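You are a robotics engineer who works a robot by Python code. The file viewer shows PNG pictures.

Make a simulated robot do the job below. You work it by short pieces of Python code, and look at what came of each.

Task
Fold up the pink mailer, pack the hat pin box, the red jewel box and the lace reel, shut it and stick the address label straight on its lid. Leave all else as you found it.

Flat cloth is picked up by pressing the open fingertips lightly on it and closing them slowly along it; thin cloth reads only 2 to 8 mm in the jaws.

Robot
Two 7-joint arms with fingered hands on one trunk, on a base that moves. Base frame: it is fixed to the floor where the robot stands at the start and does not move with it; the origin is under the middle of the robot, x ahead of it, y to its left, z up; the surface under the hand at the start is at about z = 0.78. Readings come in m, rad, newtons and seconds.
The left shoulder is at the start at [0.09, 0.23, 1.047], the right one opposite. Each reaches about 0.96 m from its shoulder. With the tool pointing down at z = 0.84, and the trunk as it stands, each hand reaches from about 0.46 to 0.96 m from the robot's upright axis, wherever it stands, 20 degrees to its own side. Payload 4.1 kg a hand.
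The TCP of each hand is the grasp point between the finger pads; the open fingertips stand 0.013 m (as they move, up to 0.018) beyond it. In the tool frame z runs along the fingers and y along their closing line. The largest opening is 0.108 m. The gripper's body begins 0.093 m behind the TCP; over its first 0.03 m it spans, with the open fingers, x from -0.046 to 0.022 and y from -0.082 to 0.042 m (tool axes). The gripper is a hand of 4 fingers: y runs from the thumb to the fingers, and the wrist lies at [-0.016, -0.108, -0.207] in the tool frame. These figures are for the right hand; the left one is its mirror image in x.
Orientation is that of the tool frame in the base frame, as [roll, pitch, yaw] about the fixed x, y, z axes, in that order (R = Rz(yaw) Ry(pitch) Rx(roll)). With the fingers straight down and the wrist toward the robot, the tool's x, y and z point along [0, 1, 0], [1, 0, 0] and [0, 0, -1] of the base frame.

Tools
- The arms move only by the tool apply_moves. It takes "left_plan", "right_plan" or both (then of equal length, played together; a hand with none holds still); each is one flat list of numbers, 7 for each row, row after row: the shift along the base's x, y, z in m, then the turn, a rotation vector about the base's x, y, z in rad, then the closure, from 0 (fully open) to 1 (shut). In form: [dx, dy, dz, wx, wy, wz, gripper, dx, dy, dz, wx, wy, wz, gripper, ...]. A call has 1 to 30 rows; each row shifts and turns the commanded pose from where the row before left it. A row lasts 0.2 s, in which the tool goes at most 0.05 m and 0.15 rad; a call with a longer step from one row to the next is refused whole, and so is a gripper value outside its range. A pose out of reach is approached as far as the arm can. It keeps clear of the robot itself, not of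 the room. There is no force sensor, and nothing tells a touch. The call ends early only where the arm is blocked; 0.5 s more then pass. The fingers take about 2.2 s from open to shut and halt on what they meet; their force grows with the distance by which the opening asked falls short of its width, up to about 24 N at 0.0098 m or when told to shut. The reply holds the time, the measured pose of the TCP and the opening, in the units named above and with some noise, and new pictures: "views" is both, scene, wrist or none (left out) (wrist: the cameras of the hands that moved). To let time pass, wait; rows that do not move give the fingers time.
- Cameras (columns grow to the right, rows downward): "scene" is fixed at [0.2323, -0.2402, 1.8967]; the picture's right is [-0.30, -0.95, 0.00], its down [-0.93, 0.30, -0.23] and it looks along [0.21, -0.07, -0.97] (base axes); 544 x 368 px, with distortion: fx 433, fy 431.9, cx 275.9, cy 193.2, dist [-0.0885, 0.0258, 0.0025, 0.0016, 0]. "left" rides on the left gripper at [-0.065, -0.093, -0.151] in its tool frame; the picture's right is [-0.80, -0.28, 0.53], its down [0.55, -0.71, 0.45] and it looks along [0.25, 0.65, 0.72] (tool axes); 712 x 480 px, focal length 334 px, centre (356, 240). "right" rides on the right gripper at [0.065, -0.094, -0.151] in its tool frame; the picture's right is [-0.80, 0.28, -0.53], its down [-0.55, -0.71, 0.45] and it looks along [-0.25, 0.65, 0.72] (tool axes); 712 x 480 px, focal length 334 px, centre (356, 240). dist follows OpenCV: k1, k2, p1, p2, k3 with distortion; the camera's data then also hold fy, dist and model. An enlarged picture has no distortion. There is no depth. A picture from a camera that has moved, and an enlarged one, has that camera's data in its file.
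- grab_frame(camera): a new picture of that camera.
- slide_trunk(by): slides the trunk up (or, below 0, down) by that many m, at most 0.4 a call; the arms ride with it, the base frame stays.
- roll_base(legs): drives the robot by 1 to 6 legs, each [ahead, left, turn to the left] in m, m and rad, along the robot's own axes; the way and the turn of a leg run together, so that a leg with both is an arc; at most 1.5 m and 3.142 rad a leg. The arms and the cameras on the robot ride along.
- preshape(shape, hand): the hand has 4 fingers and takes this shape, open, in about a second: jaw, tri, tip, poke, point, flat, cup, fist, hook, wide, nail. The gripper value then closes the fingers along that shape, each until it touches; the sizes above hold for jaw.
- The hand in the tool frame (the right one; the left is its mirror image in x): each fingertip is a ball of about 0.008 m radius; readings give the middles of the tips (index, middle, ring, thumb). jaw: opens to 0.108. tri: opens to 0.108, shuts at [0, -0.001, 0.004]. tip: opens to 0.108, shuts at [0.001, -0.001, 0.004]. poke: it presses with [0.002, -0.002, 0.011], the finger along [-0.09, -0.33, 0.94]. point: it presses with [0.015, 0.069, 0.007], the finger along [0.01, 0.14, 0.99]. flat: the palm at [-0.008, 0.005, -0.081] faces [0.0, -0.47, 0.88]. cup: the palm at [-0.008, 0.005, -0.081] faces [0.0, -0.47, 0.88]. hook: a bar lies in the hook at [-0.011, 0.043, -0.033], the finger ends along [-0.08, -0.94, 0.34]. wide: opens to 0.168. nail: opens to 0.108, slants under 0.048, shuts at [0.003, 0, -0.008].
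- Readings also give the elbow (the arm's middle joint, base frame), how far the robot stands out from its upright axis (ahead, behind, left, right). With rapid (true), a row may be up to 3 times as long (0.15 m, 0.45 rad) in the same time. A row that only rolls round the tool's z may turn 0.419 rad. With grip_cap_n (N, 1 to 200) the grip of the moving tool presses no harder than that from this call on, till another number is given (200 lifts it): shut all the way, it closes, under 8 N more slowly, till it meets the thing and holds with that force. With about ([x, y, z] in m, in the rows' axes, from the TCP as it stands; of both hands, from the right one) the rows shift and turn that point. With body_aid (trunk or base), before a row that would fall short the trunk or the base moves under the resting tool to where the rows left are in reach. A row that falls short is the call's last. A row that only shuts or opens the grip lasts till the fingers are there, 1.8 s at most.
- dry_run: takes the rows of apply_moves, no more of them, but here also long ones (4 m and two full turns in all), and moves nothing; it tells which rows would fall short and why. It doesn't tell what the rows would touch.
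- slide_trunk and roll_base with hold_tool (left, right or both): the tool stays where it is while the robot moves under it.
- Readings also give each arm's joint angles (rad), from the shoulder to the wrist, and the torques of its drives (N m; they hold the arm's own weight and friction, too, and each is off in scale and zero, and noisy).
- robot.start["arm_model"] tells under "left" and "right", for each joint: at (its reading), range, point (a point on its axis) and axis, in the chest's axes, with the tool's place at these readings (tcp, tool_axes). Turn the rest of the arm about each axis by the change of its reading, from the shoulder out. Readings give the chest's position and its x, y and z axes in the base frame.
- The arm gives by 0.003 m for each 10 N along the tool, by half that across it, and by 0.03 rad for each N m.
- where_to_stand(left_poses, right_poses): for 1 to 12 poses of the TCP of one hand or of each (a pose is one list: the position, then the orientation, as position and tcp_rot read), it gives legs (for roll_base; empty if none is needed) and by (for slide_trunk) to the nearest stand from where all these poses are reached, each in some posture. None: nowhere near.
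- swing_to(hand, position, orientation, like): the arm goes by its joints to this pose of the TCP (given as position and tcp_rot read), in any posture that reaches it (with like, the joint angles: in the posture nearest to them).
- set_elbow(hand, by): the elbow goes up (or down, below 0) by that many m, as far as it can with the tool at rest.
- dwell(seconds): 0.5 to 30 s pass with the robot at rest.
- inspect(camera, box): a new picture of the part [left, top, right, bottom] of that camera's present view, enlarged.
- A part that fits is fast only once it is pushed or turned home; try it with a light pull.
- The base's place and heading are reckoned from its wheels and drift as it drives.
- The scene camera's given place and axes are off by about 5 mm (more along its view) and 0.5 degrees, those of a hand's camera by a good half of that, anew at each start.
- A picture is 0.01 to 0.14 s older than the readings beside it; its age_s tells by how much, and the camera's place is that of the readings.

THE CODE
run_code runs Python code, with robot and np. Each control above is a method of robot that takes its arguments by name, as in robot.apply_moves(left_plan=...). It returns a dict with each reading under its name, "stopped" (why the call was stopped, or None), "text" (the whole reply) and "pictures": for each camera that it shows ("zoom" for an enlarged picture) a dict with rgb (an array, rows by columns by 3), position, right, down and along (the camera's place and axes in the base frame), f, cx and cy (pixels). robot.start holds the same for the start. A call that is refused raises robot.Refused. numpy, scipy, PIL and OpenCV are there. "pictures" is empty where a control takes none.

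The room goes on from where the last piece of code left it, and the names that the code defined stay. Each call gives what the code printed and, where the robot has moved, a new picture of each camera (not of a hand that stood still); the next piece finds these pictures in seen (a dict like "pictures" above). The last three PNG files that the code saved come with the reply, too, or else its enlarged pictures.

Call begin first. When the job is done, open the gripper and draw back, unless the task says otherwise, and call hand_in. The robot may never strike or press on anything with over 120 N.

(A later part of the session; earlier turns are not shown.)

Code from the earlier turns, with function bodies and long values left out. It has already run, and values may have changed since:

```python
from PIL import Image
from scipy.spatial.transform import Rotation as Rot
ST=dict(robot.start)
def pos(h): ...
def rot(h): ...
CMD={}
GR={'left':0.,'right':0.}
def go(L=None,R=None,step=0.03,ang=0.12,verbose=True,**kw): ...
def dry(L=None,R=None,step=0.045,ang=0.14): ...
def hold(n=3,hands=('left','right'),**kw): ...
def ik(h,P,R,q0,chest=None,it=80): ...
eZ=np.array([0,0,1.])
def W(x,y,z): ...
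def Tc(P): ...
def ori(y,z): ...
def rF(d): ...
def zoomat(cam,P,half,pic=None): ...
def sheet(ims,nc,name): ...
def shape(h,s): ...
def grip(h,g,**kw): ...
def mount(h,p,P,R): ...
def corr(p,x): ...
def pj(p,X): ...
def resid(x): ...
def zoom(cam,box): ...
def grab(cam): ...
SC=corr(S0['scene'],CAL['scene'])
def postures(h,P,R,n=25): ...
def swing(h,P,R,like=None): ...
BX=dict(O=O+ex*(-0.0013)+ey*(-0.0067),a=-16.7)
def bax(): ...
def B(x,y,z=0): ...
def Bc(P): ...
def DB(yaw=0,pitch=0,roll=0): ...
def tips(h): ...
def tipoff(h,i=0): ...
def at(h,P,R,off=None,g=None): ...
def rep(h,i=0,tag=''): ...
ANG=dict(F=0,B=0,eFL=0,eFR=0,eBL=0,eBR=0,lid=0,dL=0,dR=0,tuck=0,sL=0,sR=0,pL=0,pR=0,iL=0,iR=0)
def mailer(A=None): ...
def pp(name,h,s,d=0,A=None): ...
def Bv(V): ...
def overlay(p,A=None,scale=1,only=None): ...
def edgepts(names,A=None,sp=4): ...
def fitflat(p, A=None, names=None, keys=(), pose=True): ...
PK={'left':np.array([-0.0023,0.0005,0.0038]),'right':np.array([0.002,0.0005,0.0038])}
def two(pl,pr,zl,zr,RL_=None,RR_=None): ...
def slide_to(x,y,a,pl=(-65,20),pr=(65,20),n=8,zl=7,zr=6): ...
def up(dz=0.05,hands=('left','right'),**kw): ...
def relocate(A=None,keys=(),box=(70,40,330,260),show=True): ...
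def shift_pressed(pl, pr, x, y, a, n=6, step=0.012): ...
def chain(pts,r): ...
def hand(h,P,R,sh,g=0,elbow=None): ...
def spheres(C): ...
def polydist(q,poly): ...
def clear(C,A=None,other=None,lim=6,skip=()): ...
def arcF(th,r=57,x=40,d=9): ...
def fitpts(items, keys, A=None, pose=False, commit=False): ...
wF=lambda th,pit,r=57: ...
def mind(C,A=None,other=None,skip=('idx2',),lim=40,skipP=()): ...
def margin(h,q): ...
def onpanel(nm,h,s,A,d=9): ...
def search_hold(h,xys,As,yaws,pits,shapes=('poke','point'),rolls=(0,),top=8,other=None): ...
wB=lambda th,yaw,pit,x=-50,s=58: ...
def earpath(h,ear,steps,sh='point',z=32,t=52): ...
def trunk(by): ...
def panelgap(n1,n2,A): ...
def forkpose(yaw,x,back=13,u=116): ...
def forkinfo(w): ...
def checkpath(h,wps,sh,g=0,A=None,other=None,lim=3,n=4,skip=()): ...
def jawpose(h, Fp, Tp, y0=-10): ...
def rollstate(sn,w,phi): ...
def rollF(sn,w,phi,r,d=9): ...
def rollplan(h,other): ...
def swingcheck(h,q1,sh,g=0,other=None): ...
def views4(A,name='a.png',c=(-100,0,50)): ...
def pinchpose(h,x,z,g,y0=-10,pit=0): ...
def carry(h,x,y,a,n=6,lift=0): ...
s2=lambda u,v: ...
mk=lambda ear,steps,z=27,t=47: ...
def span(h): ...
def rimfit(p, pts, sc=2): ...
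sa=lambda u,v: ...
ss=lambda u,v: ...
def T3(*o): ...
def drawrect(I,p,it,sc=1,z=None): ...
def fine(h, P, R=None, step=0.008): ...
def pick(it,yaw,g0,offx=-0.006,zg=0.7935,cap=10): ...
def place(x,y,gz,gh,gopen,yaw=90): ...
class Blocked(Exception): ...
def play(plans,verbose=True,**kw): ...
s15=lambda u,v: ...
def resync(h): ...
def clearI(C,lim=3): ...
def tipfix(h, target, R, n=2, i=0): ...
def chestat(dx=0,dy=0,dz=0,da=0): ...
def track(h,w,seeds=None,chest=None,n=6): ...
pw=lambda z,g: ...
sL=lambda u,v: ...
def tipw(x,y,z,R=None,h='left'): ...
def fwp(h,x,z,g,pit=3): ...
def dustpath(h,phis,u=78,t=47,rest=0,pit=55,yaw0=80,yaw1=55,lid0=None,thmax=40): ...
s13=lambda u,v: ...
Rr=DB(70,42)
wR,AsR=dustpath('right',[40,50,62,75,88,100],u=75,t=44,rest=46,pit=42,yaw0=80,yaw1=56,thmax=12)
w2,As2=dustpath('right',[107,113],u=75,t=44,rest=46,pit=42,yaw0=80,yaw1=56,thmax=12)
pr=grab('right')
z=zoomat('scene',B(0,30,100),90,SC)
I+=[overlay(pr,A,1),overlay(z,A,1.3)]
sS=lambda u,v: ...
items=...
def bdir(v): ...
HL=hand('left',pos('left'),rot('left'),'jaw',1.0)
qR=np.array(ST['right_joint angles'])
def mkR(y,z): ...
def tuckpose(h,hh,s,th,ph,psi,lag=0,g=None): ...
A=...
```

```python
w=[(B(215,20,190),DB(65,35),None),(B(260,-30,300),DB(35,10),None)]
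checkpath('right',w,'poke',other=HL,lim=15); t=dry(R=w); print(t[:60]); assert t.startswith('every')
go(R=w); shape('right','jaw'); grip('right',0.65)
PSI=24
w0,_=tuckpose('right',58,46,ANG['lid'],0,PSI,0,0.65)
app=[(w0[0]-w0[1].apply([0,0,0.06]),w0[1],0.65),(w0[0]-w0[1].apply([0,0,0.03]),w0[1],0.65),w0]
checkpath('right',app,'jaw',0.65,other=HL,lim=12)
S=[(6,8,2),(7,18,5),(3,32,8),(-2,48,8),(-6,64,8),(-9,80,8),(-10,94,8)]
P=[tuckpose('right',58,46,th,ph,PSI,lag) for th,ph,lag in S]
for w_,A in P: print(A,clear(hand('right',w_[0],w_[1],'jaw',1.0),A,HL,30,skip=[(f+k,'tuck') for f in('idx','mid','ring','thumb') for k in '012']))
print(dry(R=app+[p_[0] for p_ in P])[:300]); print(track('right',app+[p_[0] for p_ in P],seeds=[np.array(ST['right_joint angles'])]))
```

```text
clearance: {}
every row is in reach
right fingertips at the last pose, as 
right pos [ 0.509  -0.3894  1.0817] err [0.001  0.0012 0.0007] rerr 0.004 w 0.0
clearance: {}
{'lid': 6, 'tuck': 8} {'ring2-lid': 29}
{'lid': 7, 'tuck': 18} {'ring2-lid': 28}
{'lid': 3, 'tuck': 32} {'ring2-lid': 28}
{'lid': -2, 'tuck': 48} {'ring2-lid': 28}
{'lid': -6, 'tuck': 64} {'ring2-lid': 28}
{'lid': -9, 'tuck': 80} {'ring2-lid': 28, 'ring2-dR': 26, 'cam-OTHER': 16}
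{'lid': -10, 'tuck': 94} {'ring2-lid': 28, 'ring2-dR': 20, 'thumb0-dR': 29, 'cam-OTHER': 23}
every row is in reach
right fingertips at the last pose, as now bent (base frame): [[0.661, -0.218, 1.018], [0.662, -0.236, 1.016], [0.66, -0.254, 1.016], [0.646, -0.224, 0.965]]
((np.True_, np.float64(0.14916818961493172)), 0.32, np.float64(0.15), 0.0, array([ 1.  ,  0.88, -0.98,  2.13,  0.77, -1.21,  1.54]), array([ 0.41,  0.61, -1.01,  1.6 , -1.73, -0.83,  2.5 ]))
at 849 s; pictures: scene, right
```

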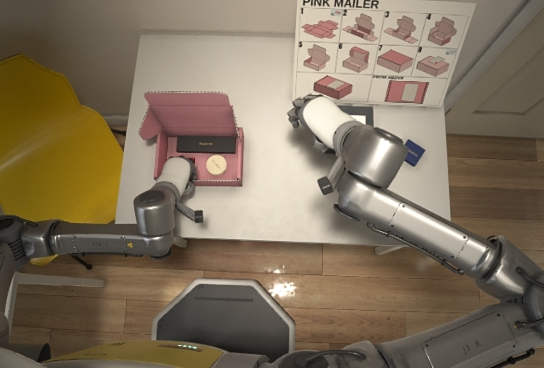

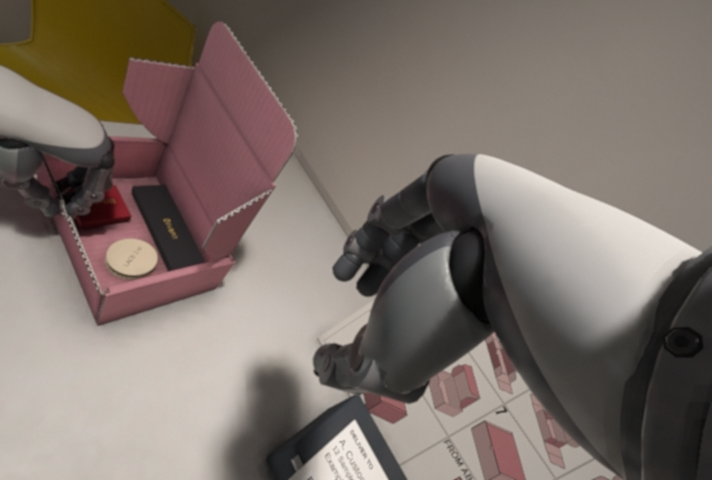

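```python
qR=np.array(ST['right_joint angles'])
for psis,hh in (((24,24,24,24,24,24,24),58),((15,15,15,15,15,15,15),66),((10,10,10,10,10,10,10),66),((18,18,18,18,18,18,18),66),((20,20,20,20,20,20,20),66)):
    P=[tuckpose('right',hh,46,th,ph,ps,lag) for (th,ph,lag),ps in zip(S,psis)]
    q=qR; out=[]; cl=99
    for w_,A in [tuckpose('right',hh,46,2,0,psis[0])]+P:
        q,e,_=ik('right',w_[0],w_[1],q,it=40); out.append(np.round(q[4:],1).tolist())
        c=clear(hand('right',w_[0],w_[1],'jaw',1.0),A,HL,60); cl=min([cl]+[v for k,v in c.items() if 'OTHER' in k])
    print(psis[0],hh,cl,out)
```

```text
24 58 16 [[0.6, -1.3, 1.5], [0.3, -1.2, 1.5], [0.1, -1.2, 1.5], [-0.1, -1.1, 1.4], [-0.3, -0.9, 1.4], [-0.7, -0.6, 1.4], [-1.2, -0.0, 1.4], [-0.5, 0.3, 0.5]]
15 66 9 [[0.6, -1.3, 1.5], [0.4, -1.3, 1.6], [0.1, -1.3, 1.5], [-0.1, -1.3, 1.4], [-0.4, -1.1, 1.4], [-0.7, -0.9, 1.4], [-1.3, -0.5, 1.7], [-1.7, -0.9, 2.3]]
10 66 6 [[0.7, -1.4, 1.5], [0.4, -1.4, 1.6], [0.1, -1.4, 1.6], [-0.1, -1.4, 1.5], [-0.4, -1.2, 1.3], [-0.8, -1.0, 1.4], [-1.3, -0.7, 1.7], [-1.6, -0.9, 2.1]]
18 66 11 [[0.6, -1.3, 1.5], [0.4, -1.3, 1.5], [0.1, -1.3, 1.5], [-0.1, -1.2, 1.4], [-0.4, -1.1, 1.4], [-0.7, -0.8, 1.4], [-1.3, -0.4, 1.8], [-1.7, -0.9, 2.3]]
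20 66 14 [[0.6, -1.3, 1.5], [0.4, -1.3, 1.5], [0.1, -1.3, 1.5], [-0.1, -1.2, 1.4], [-0.4, -1.0, 1.4], [-0.7, -0.7, 1.4], [-1.4, -0.3, 1.8], [-1.7, -0.9, 2.4]]
at 849 s; pictures: none, as the robot has not moved
```

```python
PSI=22; HH=62
w0,_=tuckpose('right',HH,46,ANG['lid'],0,PSI,0,0.65)
app=[(w0[0]-w0[1].apply([0,0,0.06]),w0[1],0.65),(w0[0]-w0[1].apply([0,0,0.03]),w0[1],0.65),w0]
S=[(6,8,2),(7,18,4),(3,32,6),(-3,48,8),(-9,64,11),(-13,79,14),(-16,92,18)]
P=[tuckpose('right',HH,46,th,ph,PSI,lag) for th,ph,lag in S]
print([min([60]+[v for k,v in clear(hand('right',w_[0],w_[1],'jaw',1.0),A,HL,60).items() if 'OTHER' in k]) for w_,A in P])
checkpath('right',app,'jaw',0.65,other=HL,lim=12); t=dry(R=app+[p_[0] for p_ in P]); print(t[:60]); assert t.startswith('every')
go(R=app[0]); eR_=fine('right',app[1][0]); print(eR_*1000); go(R=(app[2][0]-eR_,None,None),step=0.008)
grip('right',1.0,grip_cap_n=14); print(ST['right_grip_width'],Bc(tips('right')).tolist())
go(R=[(p_[0][0]-eR_,p_[0][1],None) for p_ in P[:4]],step=0.007,ang=0.06); print(ST['right_joint angles'])
pr=grab('right'); pl=grab('left'); z=zoomat('scene',B(0,30,100),90,SC); A=P[3][1]; sheet([overlay(pr,A,1),overlay(z,A,1.3)],2,'a.png')
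```

```text
[60, 60, 60, 60, 56, 45, 30]
clearance: {}
every row is in reach
right fingertips at the last pose, as 
right pos [ 0.6607 -0.2556  1.0936] err [0.0011 0.0016 0.    ] rerr 0.003 w 0.0368
[ 0.523   3.2221 -0.7387]
right pos [ 0.6667 -0.2378  1.0381] err [ 0.0004  0.0013 -0.0006] rerr 0.003 w 0.0368
0.0 [[55.7, 79.4, 256.6], [71.8, 78.7, 250.2], [90.2, 76.2, 245.7], [63.0, 64.5, 254.5]]
right pos [ 0.6468 -0.2306  1.0345] err [-0.0005  0.0022  0.0091] rerr 0.012 w 0.0
[0.515, 0.656, -0.972, 2.124, -0.333, -1.014, 1.496]
at 861 s; pictures: scene, right, a.png
```

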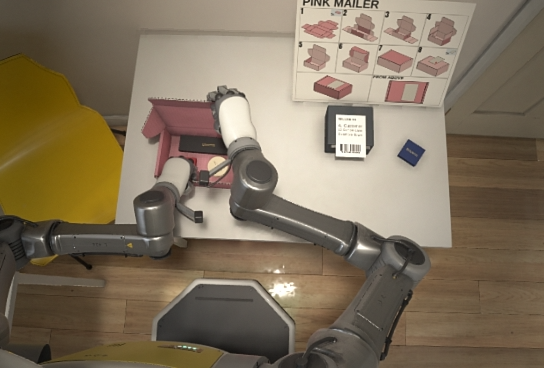

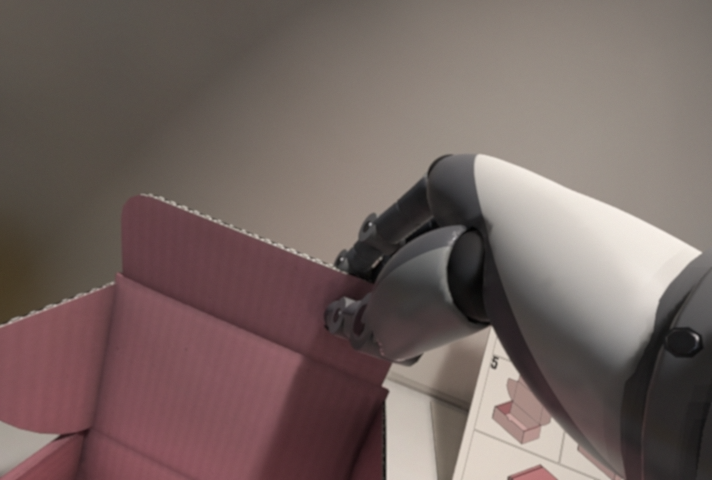

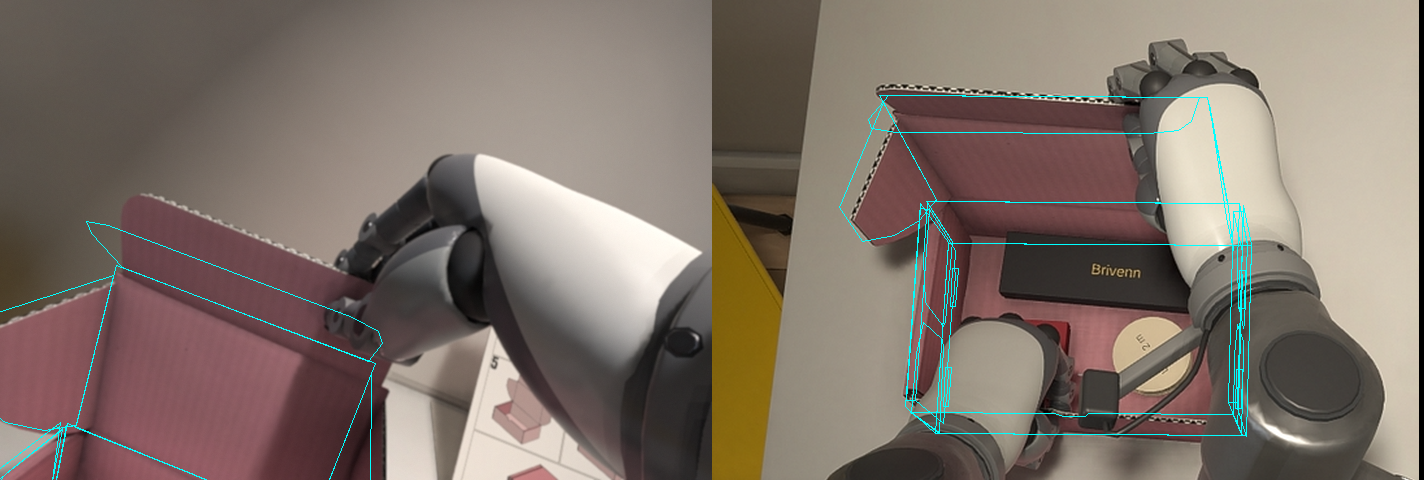

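```python
print(ST['right_joint torques'],ST['right_fingertips'],Bc(tips('right')).tolist(),Bc(pos('right')),Bc(CMD['right'][0]))
print(ST['left_joint torques'],Bc(tips('left')).tolist(),(pos('left')-CMD['left'][0])*1000)
BXs=dict(O=BX['O'].copy(),a=BX['a'])
items=[(z,'dL',(105,64),s13(850,219)),(z,'dL',(59,64),s13(873,245)),(z,'lid',(-97,135),s13(894,114)),(z,'sL',(-70,74),s13(905,393)),(z,'tuck',(-86,60),s13(878,90)),
 (pr,'lid',(-97,135),(118,273)),(pr,'lid',(97,135),(387,389)),(pr,'tuck',(-70,66),(143,194)),(pr,'lid',(-97,0),(86,431))]
Acur=fitpts(items,['lid','tuck'],A={'tuck':20,'lid':5},pose=True)
sheet([overlay(pr,Acur,1),overlay(z,Acur,1.3),overlay(pl,Acur,1)],2,'a.png'); print(Bc(tips('right')).tolist(),pp('tuck',62,46,0,Acur))
```

```text
[9.76, 4.86, 1.14, 0.69, 1.53, -1.0, -0.06] [[0.0091, 0.0105, 0.0052], [-0.0097, 0.0069, 0.0048], [-0.0276, 0.0036, 0.0011], [0.0017, -0.0039, 0.0021]] [[54.0, 60.8, 258.4], [71.6, 61.8, 250.9], [89.5, 61.0, 246.3], [62.1, 49.0, 250.2]] [ 64.4  51.4 253.5] [ 66.3  52.6 244.4]
[9.21, 3.09, 3.94, 3.76, -0.13, -0.05, 0.03] [[-12.7, -64.5, 50.6], [-30.8, -62.8, 49.6], [-47.4, -61.4, 53.2], [-22.0, -76.5, 50.7]] [-0.4022 -0.9765  2.5582]
{'lid': 2.6, 'tuck': 14.5} pose [ 3.  -3.3 -4. ] res [-1.  0. -1.  1. -1. -2. -1.  5.  0.  2. -3. -0. -2.  0.  4.  5.  3. -3.]
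[[46.4, 67.6, 258.4], [63.9, 69.8, 250.9], [81.9, 70.4, 246.3], [55.3, 56.4, 250.2]] [ 62.      59.9321 252.614 ]
at 861 s; pictures: a.png
```

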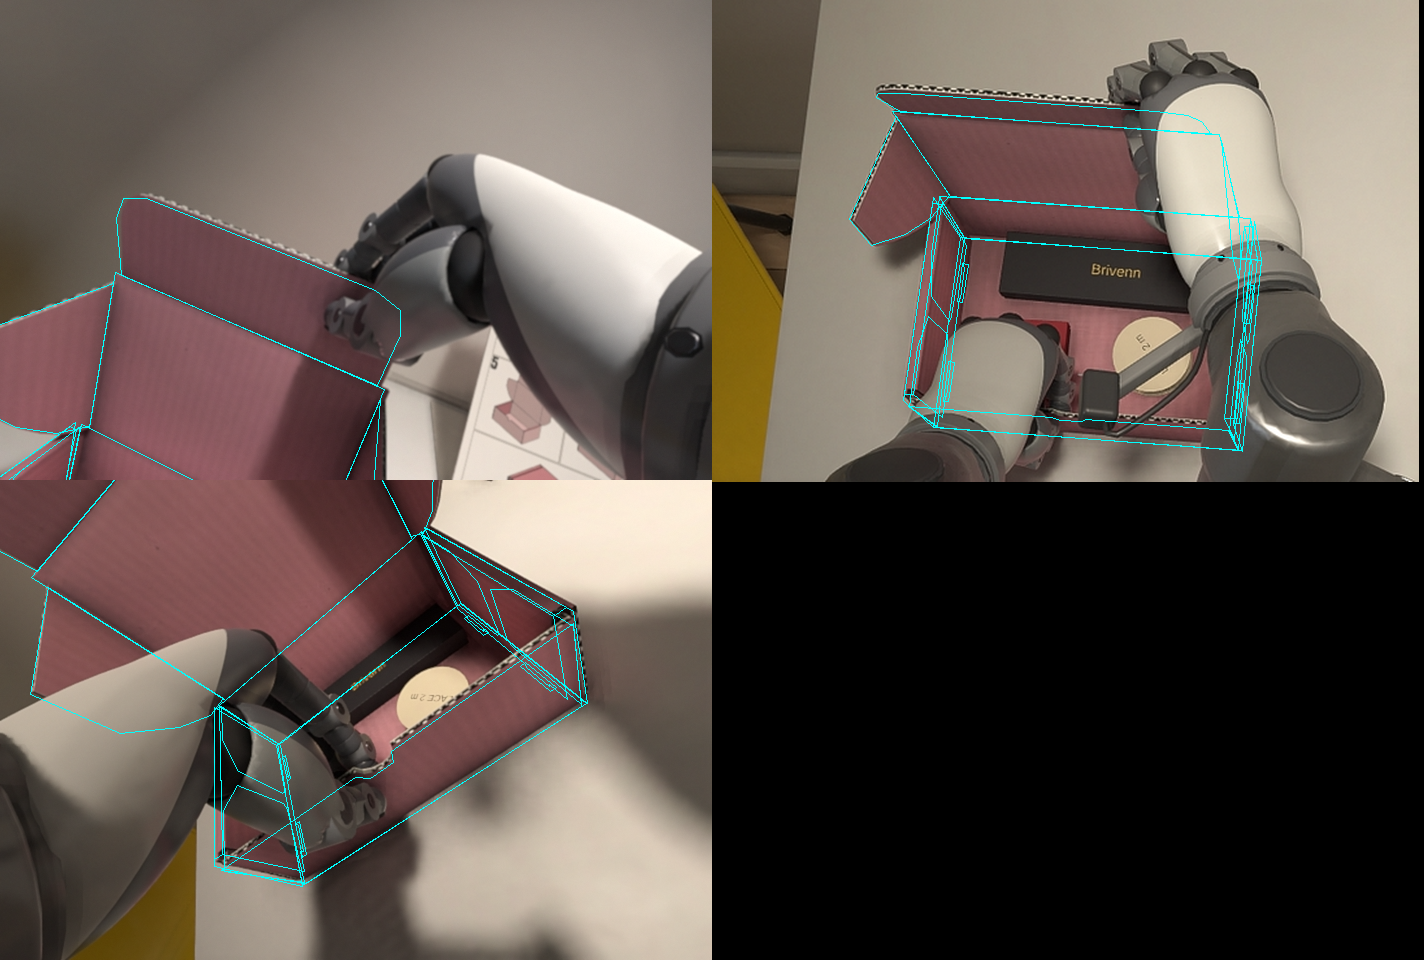

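```python
def stt(): print(np.round((pos('right')-CMD['right'][0])*1000,1),ST['right_joint torques'][:6],Bc(tips('right'))[[1,3]].tolist())
Rn=tuckpose('right',HH,46,0,50,PSI,0)[0][1]
for k in range(2):
    go(R=(CMD['right'][0]-bax()[1]*0.009,Rn,None),step=0.005,ang=0.06,verbose=False); stt()
pr=grab('right'); z=zoomat('scene',B(0,30,100),90,SC); A={'lid':3,'tuck':45}; sheet([overlay(pr,A,1),overlay(z,A,1.3)],2,'a.png')
```

```text
[-1.8  3.4  4.5] [12.1, 3.25, 3.91, 3.8, 0.31, -0.33] [[64.5, 60.0, 248.8], [54.5, 46.8, 245.1]]
[-0.2  3.9  4.6] [10.89, 3.46, 3.12, 4.52, 0.23, -0.19] [[63.5, 51.3, 248.4], [53.5, 39.1, 245.2]]
at 863 s; pictures: scene, right, a.png
```

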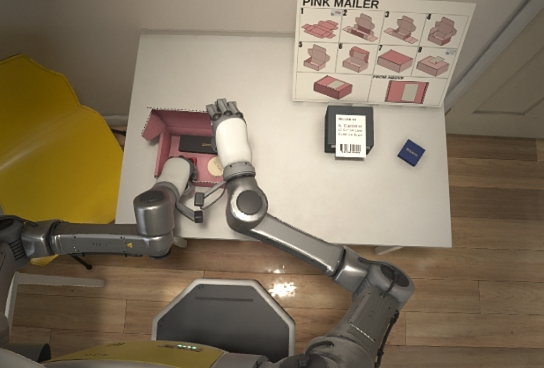

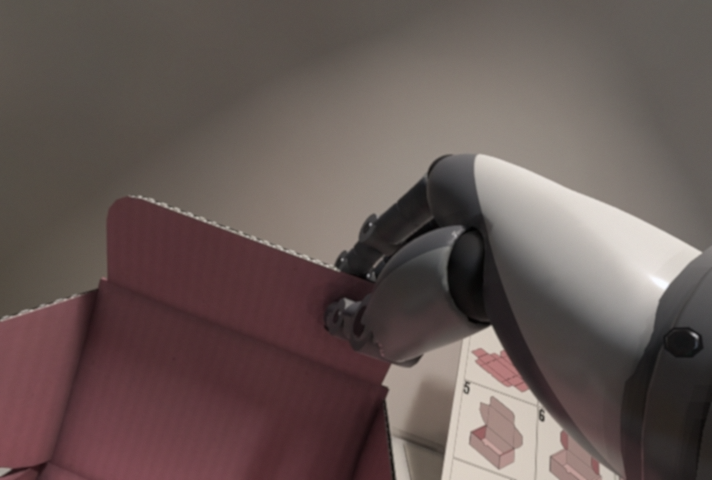

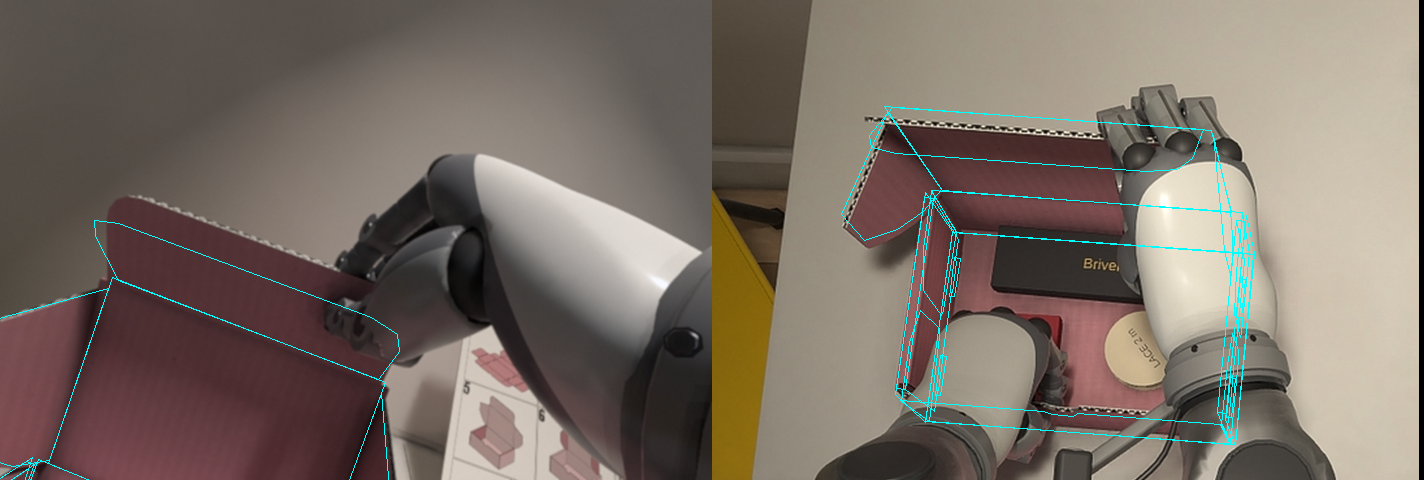

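```python
items=[(z,'dL',(105,64),s13(843,226)),(z,'dL',(59,64),s13(866,247)),(z,'sL',(-70,74),s13(897,387)),(z,'tuck',(-86,60),s13(866,119)),
 (pr,'lid',(-97,135),(100,279)),(pr,'lid',(97,135),(387,386)),(pr,'tuck',(-70,66),(131,195)),(pr,'lid',(-97,0),(42,461))]
Acur=fitpts(items,['lid','tuck'],A={'tuck':25,'lid':5},pose=True)
def tuckco(Acur,h='right'):
    o,a,u,n,_=mailer(Acur)['tuck']; d=Bc(tips(h))-o; return np.round(np.c_[d@a,d@u,d@n],1).tolist()
print(tuckco(Acur),BX)
sheet([overlay(pr,Acur,1),overlay(z,Acur,1.3)],2,'a.png')
```

```text
{'lid': 7.0, 'tuck': 21.1} pose [-1.5  2.   0.6] res [-3.  1. -3.  1. -2.  5. -2.  4. -1. -0. -4. -0.  6.  6.  5.  0.]
[[47.6, 49.9, -7.5], [65.6, 42.2, -6.3], [82.9, 39.6, -6.2], [55.5, 44.6, 6.0]] {'O': array([ 0.6165, -0.1542,  0.781 ]), 'a': np.float64(-1.7146193028661503)}
at 863 s; pictures: a.png
```

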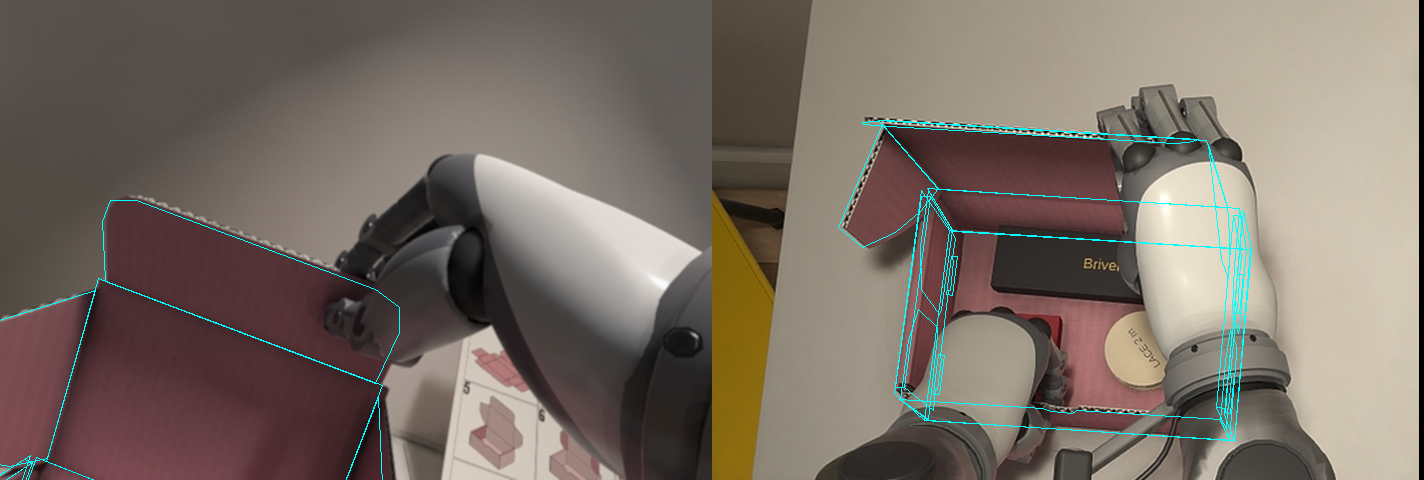

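```python
def tp(th,ph,pit,s=44,hh=57,psi=PSI):
    w_,A=tuckpose('right',hh,s,th,ph,psi,th+ph-pit); return (w_[0]-eR_,w_[1],None),A
print(Bc(CMD['right'][0]))
for th,ph,pit in ((3,52,52),(0,60,54),(-4,68,56)):
    w_,A=tp(th,ph,pit); print(Bc(w_[0]),min([60]+[v for k,v in clear(hand('right',w_[0],w_[1],'jaw',1.0),A,HL,60).items() if 'OTHER' in k]))
    go(R=w_,step=0.004,ang=0.06,verbose=False); stt()
    if (pos('right')-CMD['right'][0])[2]>0.011: break
pr=grab('right'); z=zoomat('scene',B(0,30,100),90,SC); sheet([overlay(pr,A,1),overlay(z,A,1.3)],2,'a.png')
```

```text
[ 61.4  39.7 244.4]
[ 61.3  34.3 237.3] 28
[-1.7  4.5  8. ] [7.63, 5.02, 1.92, 0.46, 1.55, -0.94] [[64.3, 42.9, 247.1], [55.4, 29.6, 241.5]]
[ 61.3  39.1 234. ] 26
[-2.8  2.5  7.3] [6.76, 4.15, 1.26, 0.66, 1.6, -0.56] [[66.9, 48.1, 242.7], [58.4, 33.8, 238.8]]
[ 61.3  46.9 230.6] 24
[-1.1  2.   5.9] [8.73, 4.07, 2.44, 2.7, 1.01, -0.35] [[66.6, 58.0, 238.8], [57.5, 43.7, 231.9]]
at 866 s; pictures: scene, right, a.png
```

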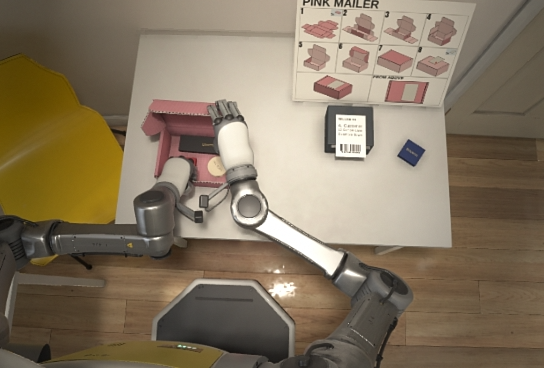

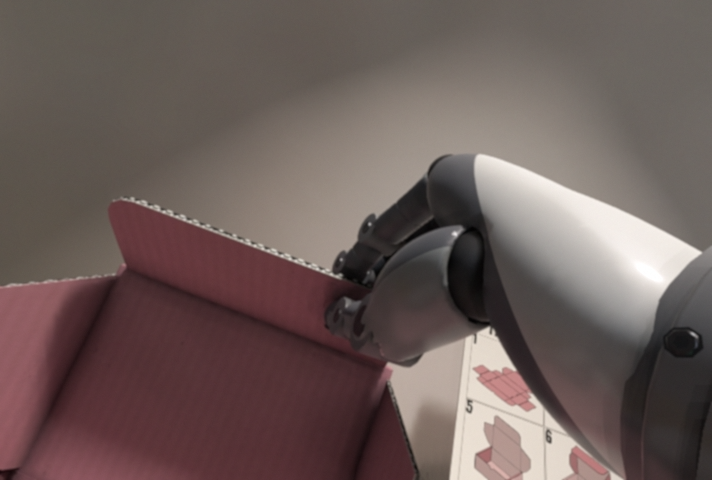

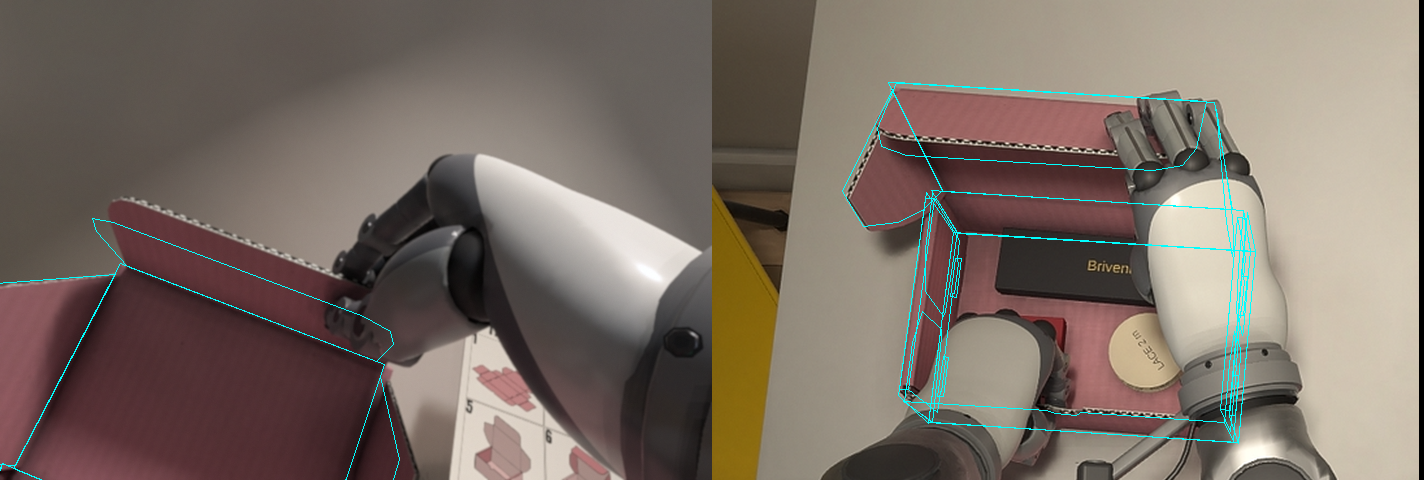

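```python
for th,ph,pit in ((-8,78,57),(-12,88,58),(-15,98,59)):
    w_,A=tp(th,ph,pit); print(Bc(w_[0]),min([60]+[v for k,v in clear(hand('right',w_[0],w_[1],'jaw',1.0),A,HL,60).items() if 'OTHER' in k]))
    go(R=w_,step=0.004,ang=0.06,verbose=False); stt()
    if (pos('right')-CMD['right'][0])[2]>0.011: break
print(ST['right_joint angles'])
pr=grab('right'); z=zoomat('scene',B(0,30,100),90,SC); A={'lid':-13,'tuck':90}; sheet([overlay(pr,A,1),overlay(z,A,1.3)],2,'a.png')
```

```text
[ 61.3  54.3 225. ] 21
[-0.7  1.3  5.2] [10.24, 3.62, 2.01, 3.65, 0.75, 0.09] [[67.3, 65.9, 232.7], [58.1, 51.8, 225.5]]
[ 61.3  61.9 218.6] 20
[-0.   1.7  5.2] [10.06, 3.23, 2.3, 4.31, 0.61, 0.37] [[66.6, 74.0, 226.6], [57.4, 59.7, 218.7]]
[ 61.3  67.5 211.4] 20
[-0.6  3.   3.3] [9.81, 2.56, 2.16, 4.09, 0.7, 0.3] [[66.1, 79.5, 217.4], [56.2, 64.5, 208.4]]
[0.318, 0.527, -0.892, 1.799, -1.173, -0.703, 1.908]
at 870 s; pictures: scene, right, a.png
```

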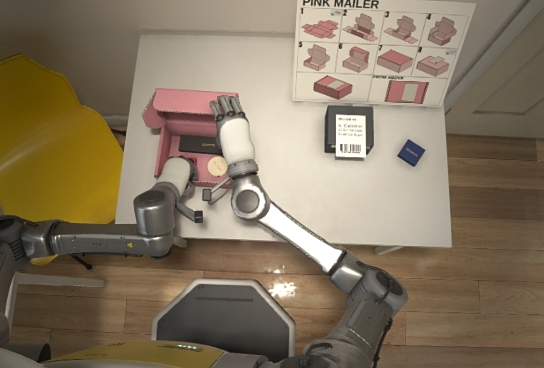

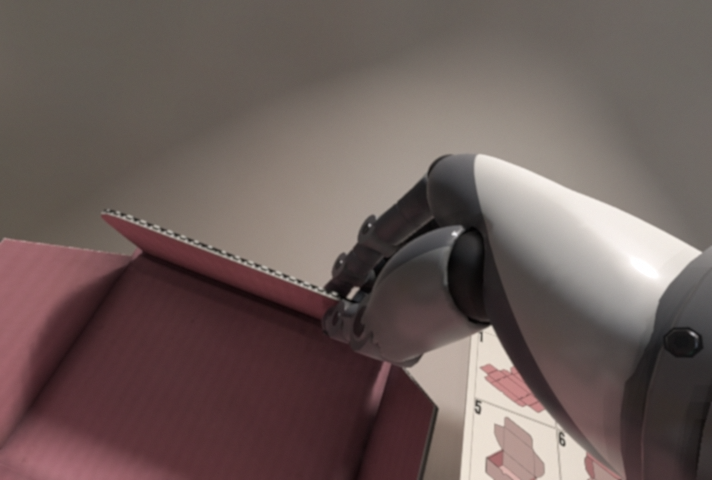

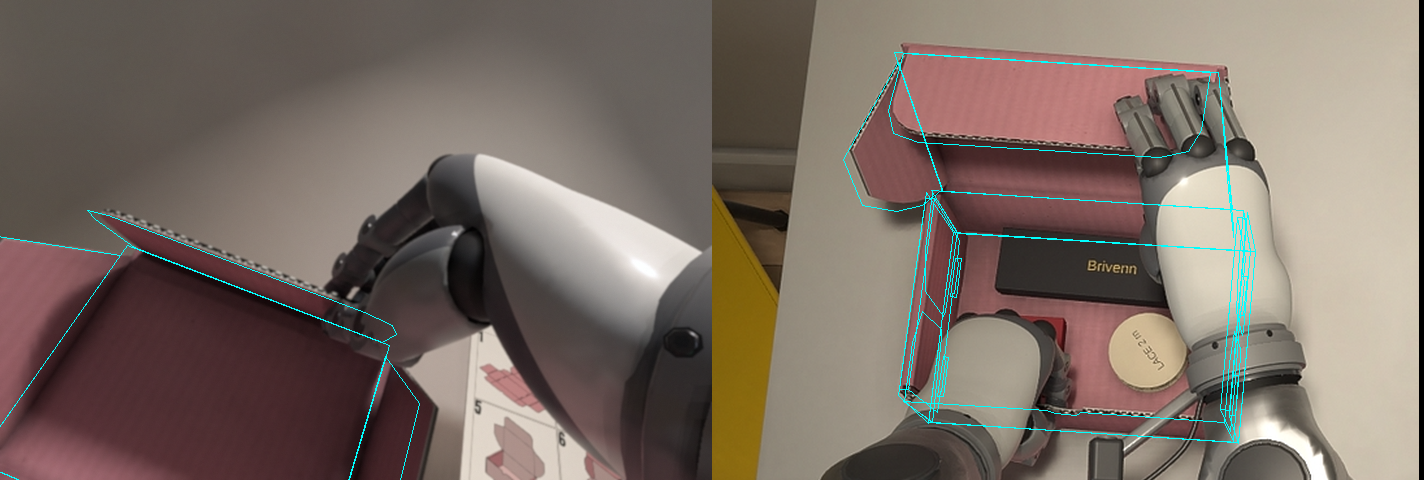

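```python
w_,A=tp(-17,106,62); print(min([60]+[v for k,v in clear(hand('right',w_[0],w_[1],'jaw',1.0),A,HL,60).items() if 'OTHER' in k]))
go(R=w_,step=0.004,ang=0.06,verbose=False); stt()
pr=grab('right'); A={'lid':-16,'tuck':96}; I=[overlay(pr,A,1)]
go(R=[tp(-10,85,58)[0],tp(0,62,54)[0]],step=0.007,ang=0.06,verbose=False); stt()
grip('right',0.6,grip_cap_n=200)
Rn=CMD['right'][1]; go(R=(CMD['right'][0]-Rn.apply([0,0,0.05])+eZ*0.01,None),step=0.012)
w=(B(240,-40,270),DB(50,30),None); checkpath('right',[w],'jaw',0.6,A={'tuck':60},other=HL,lim=15); print(dry(R=w)[:40]); go(R=w)
pr=grab('right'); z=zoomat('scene',B(0,30,100),90,SC); A={'lid':2,'tuck':60}; I+=[overlay(pr,A,1),overlay(z,A,1.3)]; sheet(I,2,'a.png')
```

```text
19
[1.  2.  4.6] [10.14, 3.46, 1.59, 3.97, 0.91, 0.7] [[66.4, 85.0, 213.3], [56.5, 70.6, 203.4]]
[0.7 3.1 0. ] [13.63, 2.69, 4.9, 8.06, -0.63, 0.04] [[65.1, 51.7, 234.6], [55.3, 36.0, 227.3]]
right pos [ 0.5901 -0.2274  1.0536] err [0.0014 0.0019 0.0012] rerr 0.004 w 0.0437
clearance: {}
every row is in reach
right fingertips a
right pos [ 0.4907 -0.3602  1.0511] err [0.0002 0.0022 0.0001] rerr 0.006 w 0.0446
at 878 s; pictures: scene, right, a.png
```

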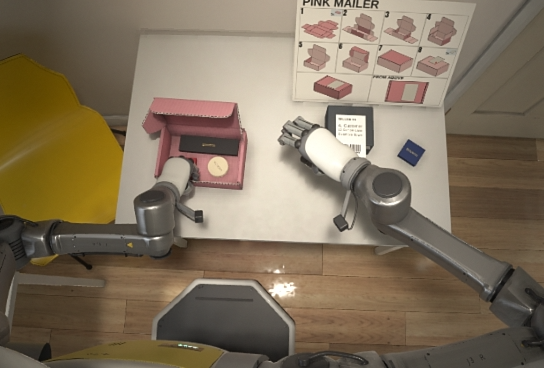

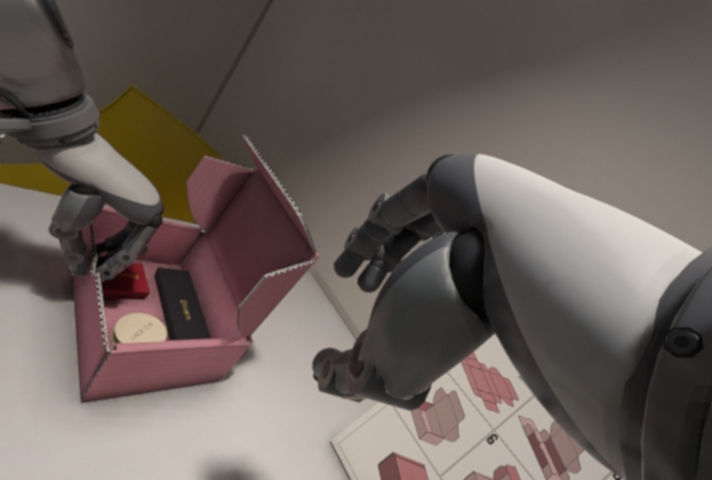

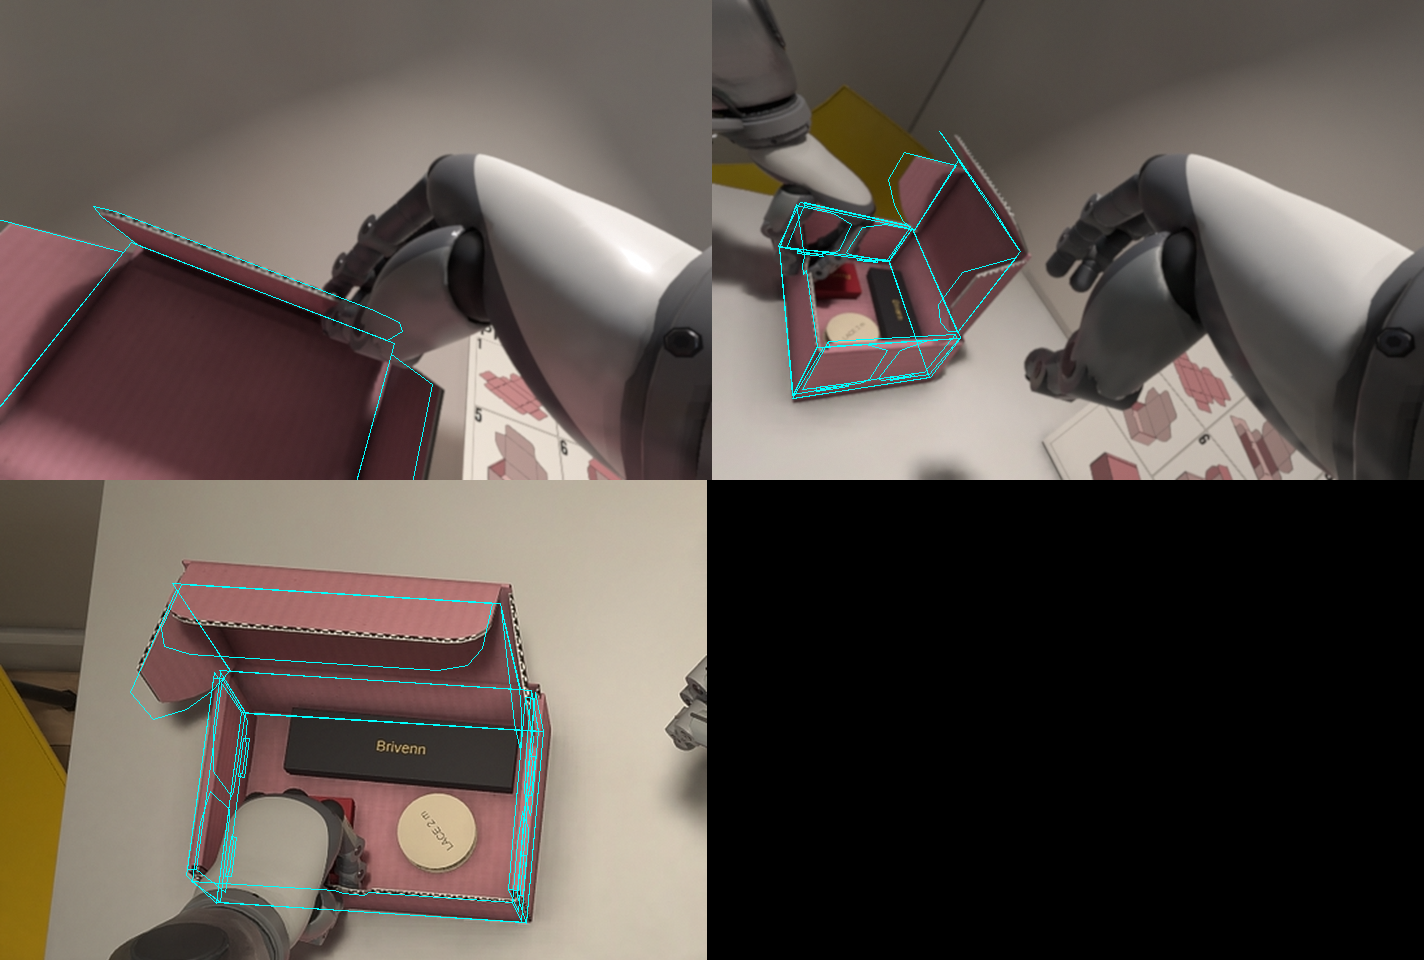

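```python
up(0.005,('left',),step=0.003); grip('left',0.7); up(0.07,('left',),step=0.015)
wl=[(B(-120,-110,190),DB(-15,10),None),(W(-0.38,0.60,1.02),DB(-55,35),None)]
checkpath('left',wl,'jaw',0.7,A={'tuck':55,'lid':-3},lim=15); t=dry(L=wl); print(t[:50]); assert t.startswith('every')
go(L=wl); shape('left','poke'); print(ST['left_joint angles'])
pl=grab('left'); pr=grab('right'); z=zoomat('scene',B(0,30,100),90,SC); ANG.update(lid=-3,tuck=55)
sheet([Image.fromarray(pl['rgb']),overlay(z,ANG,1.3),overlay(pl,ANG,1),overlay(pr,ANG,1)],2,'a.png')
```

```text
clearance: {}
left hand would fall short: row 7, 8, 9 (row 7: jo
Traceback (most recent call last):
  File "code144", line 3, in <module>
    checkpath('left',wl,'jaw',0.7,A={'tuck':55,'lid':-3},lim=15); t=dry(L=wl); print(t[:50]); assert t.startswith('every')
                                                                                                     ~~~~~~~~~~~~^^^^^^^^^
AssertionError
at 882 s; pictures: scene, left
```

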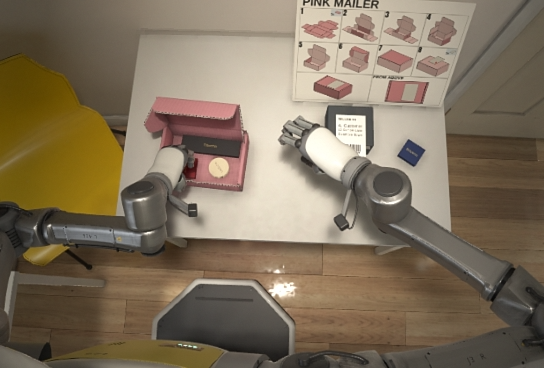

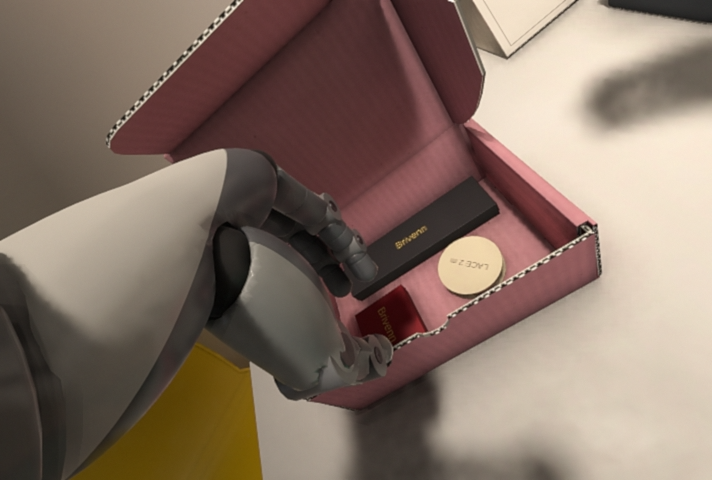

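```python
print(t[:300],ST['left_joint angles'])
wl=[(B(-120,-85,130),DB(-20,5),None),(B(-220,-60,150),DB(-45,15),None),(W(-0.38,0.63,1.0),DB(-60,35),None)]
c=checkpath('left',wl,'jaw',0.7,A={'tuck':55,'lid':-3},lim=15); t=dry(L=wl); print(t[:250]); assert t.startswith('every')
go(L=wl); shape('left','poke'); print(ST['left_joint angles'])
pl=grab('left'); pr=grab('right'); z=zoomat('scene',B(0,30,100),90,SC); ANG.update(lid=-3,tuck=55)
sheet([Image.fromarray(pl['rgb']),overlay(z,ANG,1.3),overlay(pl,ANG,1),overlay(pr,ANG,1)],2,'a.png')
```

```text
left hand would fall short: row 7, 8, 9 (row 7: joint 7 at its end (1 is at the shoulder); short by 0.011 m and 0.052 rad; another posture of the arm reaches the last pose; with body_aid the robot looks for a place from which the rows are in reach)
left fingertips at the last pose, as now bent (base [0.654, 0.55, -1.276, 2.218, 0.075, -1.677, 1.431]
clearance: {}
every row is in reach
left fingertips at the last pose, as now bent (base frame): [[0.716, 0.118, 1.009], [0.734, 0.12, 1.01], [0.752, 0.124, 1.014], [0.721, 0.159, 0.982]]
left pos [0.7212 0.1397 0.9999] err [-0.0008 -0.0019 -0.0001] rerr 0.008 w 0.0338
[0.658, 1.503, -1.321, 1.803, 0.284, 0.606, 0.824]
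at 888 s; pictures: scene, left, a.png
```

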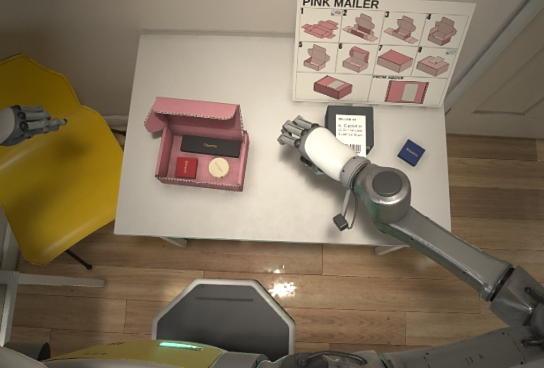

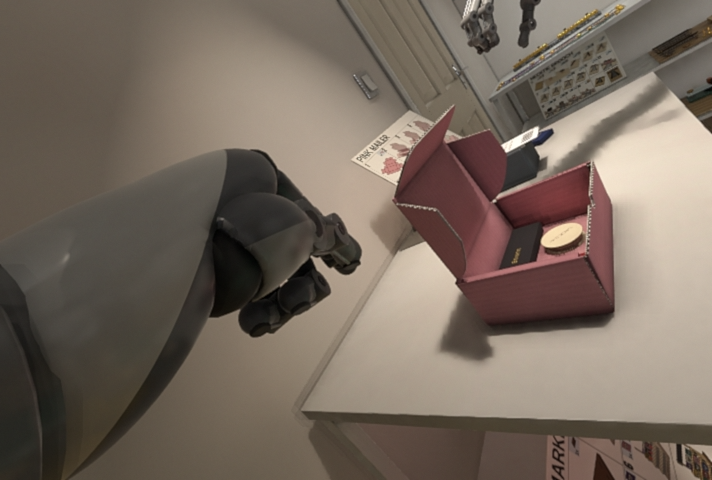

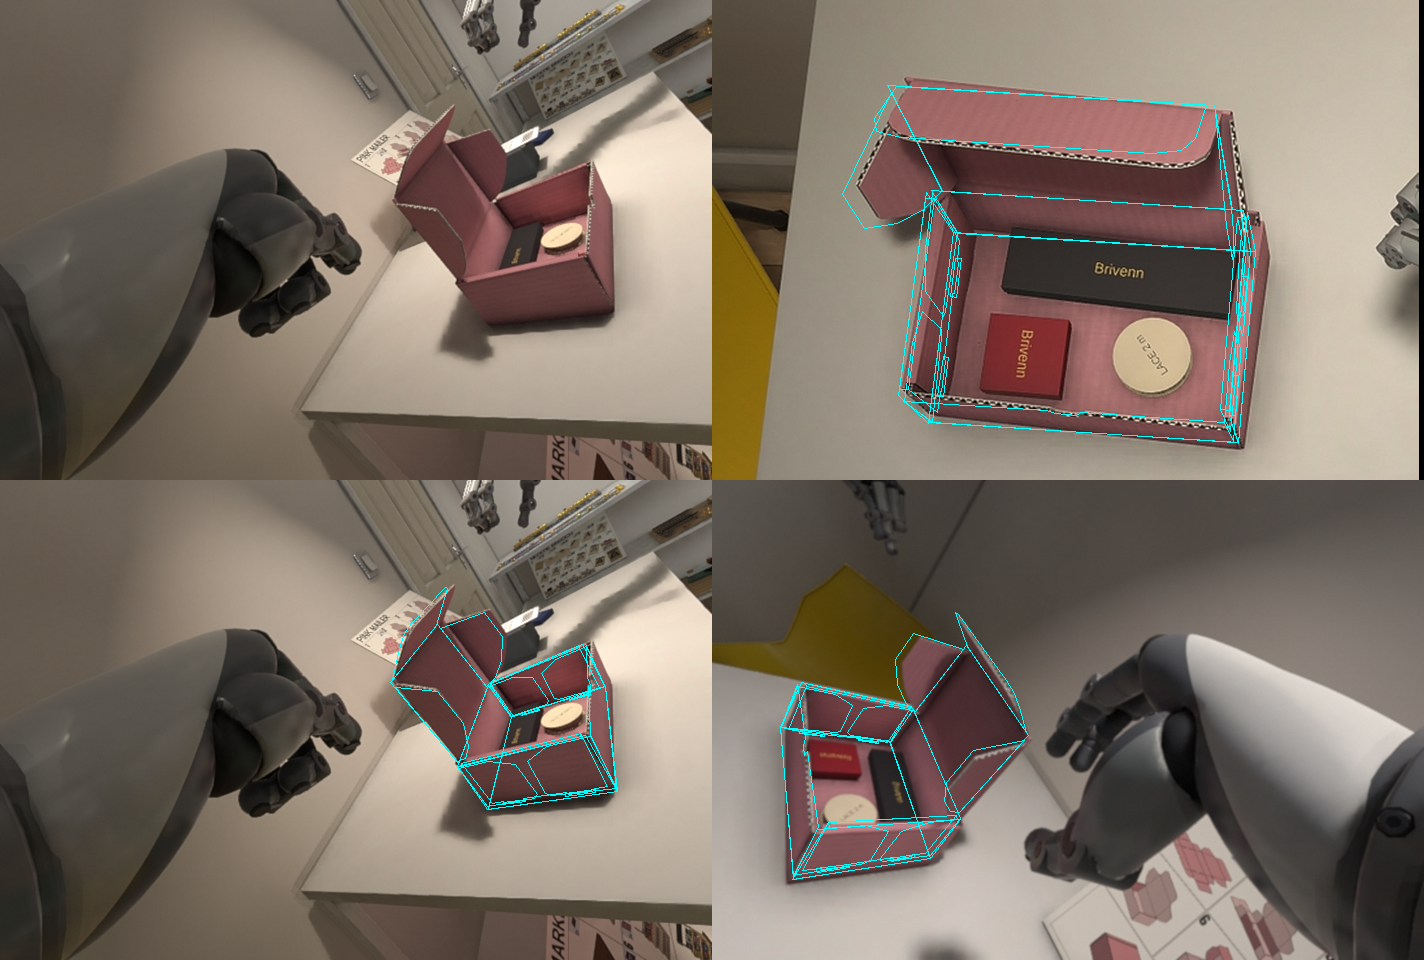

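```python
print(ST['left_shape'],ST['left_fingertips'],GR,PK['left'])
items=[(z,'dL',(105,64),s13(858,184)),(z,'dL',(59,64),s13(880,219)),(z,'lid',(-97,135),s13(906,78)),(z,'lid',(97,135),s13(1232,111)),(z,'sL',(-70,74),s13(906,385)),(z,'base',(107.5,0),s13(1244,448)),(z,'sR',(70,74),s13(1260,213)),
 (z,'tuck',(70,66),s13(1185,166)),(z,'tuck',(-70,66),s13(915,139)),
 (pl,'sL',(70,74),(456,281)),(pl,'base',(-107.5,0),(614,312)),(pl,'base',(-107.5,139),(488,324)),(pl,'dL',(105,64),(436,209)),(pl,'dR',(105,64),(491,130)),(pr,'base',(107.5,0),(76,402))]
fitpts(items,['dL','lid','tuck','dR'],pose=True,commit=True); print(Tc(BX['O']),BX['a'])
hold(3,('left',)); print(ST['left_fingertips'])
pl=grab('left'); sheet([overlay(z,ANG,1.3),overlay(pl,ANG,1),overlay(pr,ANG,1)],2,'a.png')
```

```text
poke [[0.0023, 0.0392, 0.0072], [0.0089, -0.004, -0.046], [0.0272, -0.0081, -0.0544], [-0.0082, 0.0282, -0.0122]] {'left': 0.0, 'right': 0.6} [-0.0023  0.0005  0.0038]
{'dL': 65.4, 'lid': -3.1, 'tuck': 59.4, 'dR': 77.8} pose [ 7.9  0.8 -2.4] res [  0.   1.  -1.   1.   2.   0.   1.   0.   1.   2.   1.  -0.   2.   5. -14.  -1.   4.   1.   0.   1.  -4.  -3.  -2.  -0.  -1.   0.  -3.  -1.   1.
   3.]
[-0.058   0.6328  0.781 ] -4.126660866341318
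left pos [0.7211 0.14   0.9999] err [-0.0009 -0.0016 -0.0001] rerr 0.008 w 0.0002
[[-0.0026, 0.0004, 0.0025], [0.009, -0.0038, -0.0509], [0.027, -0.0073, -0.0588], [-0.0061, -0.0028, -0.0437]]
at 889 s; pictures: scene, a.png
```

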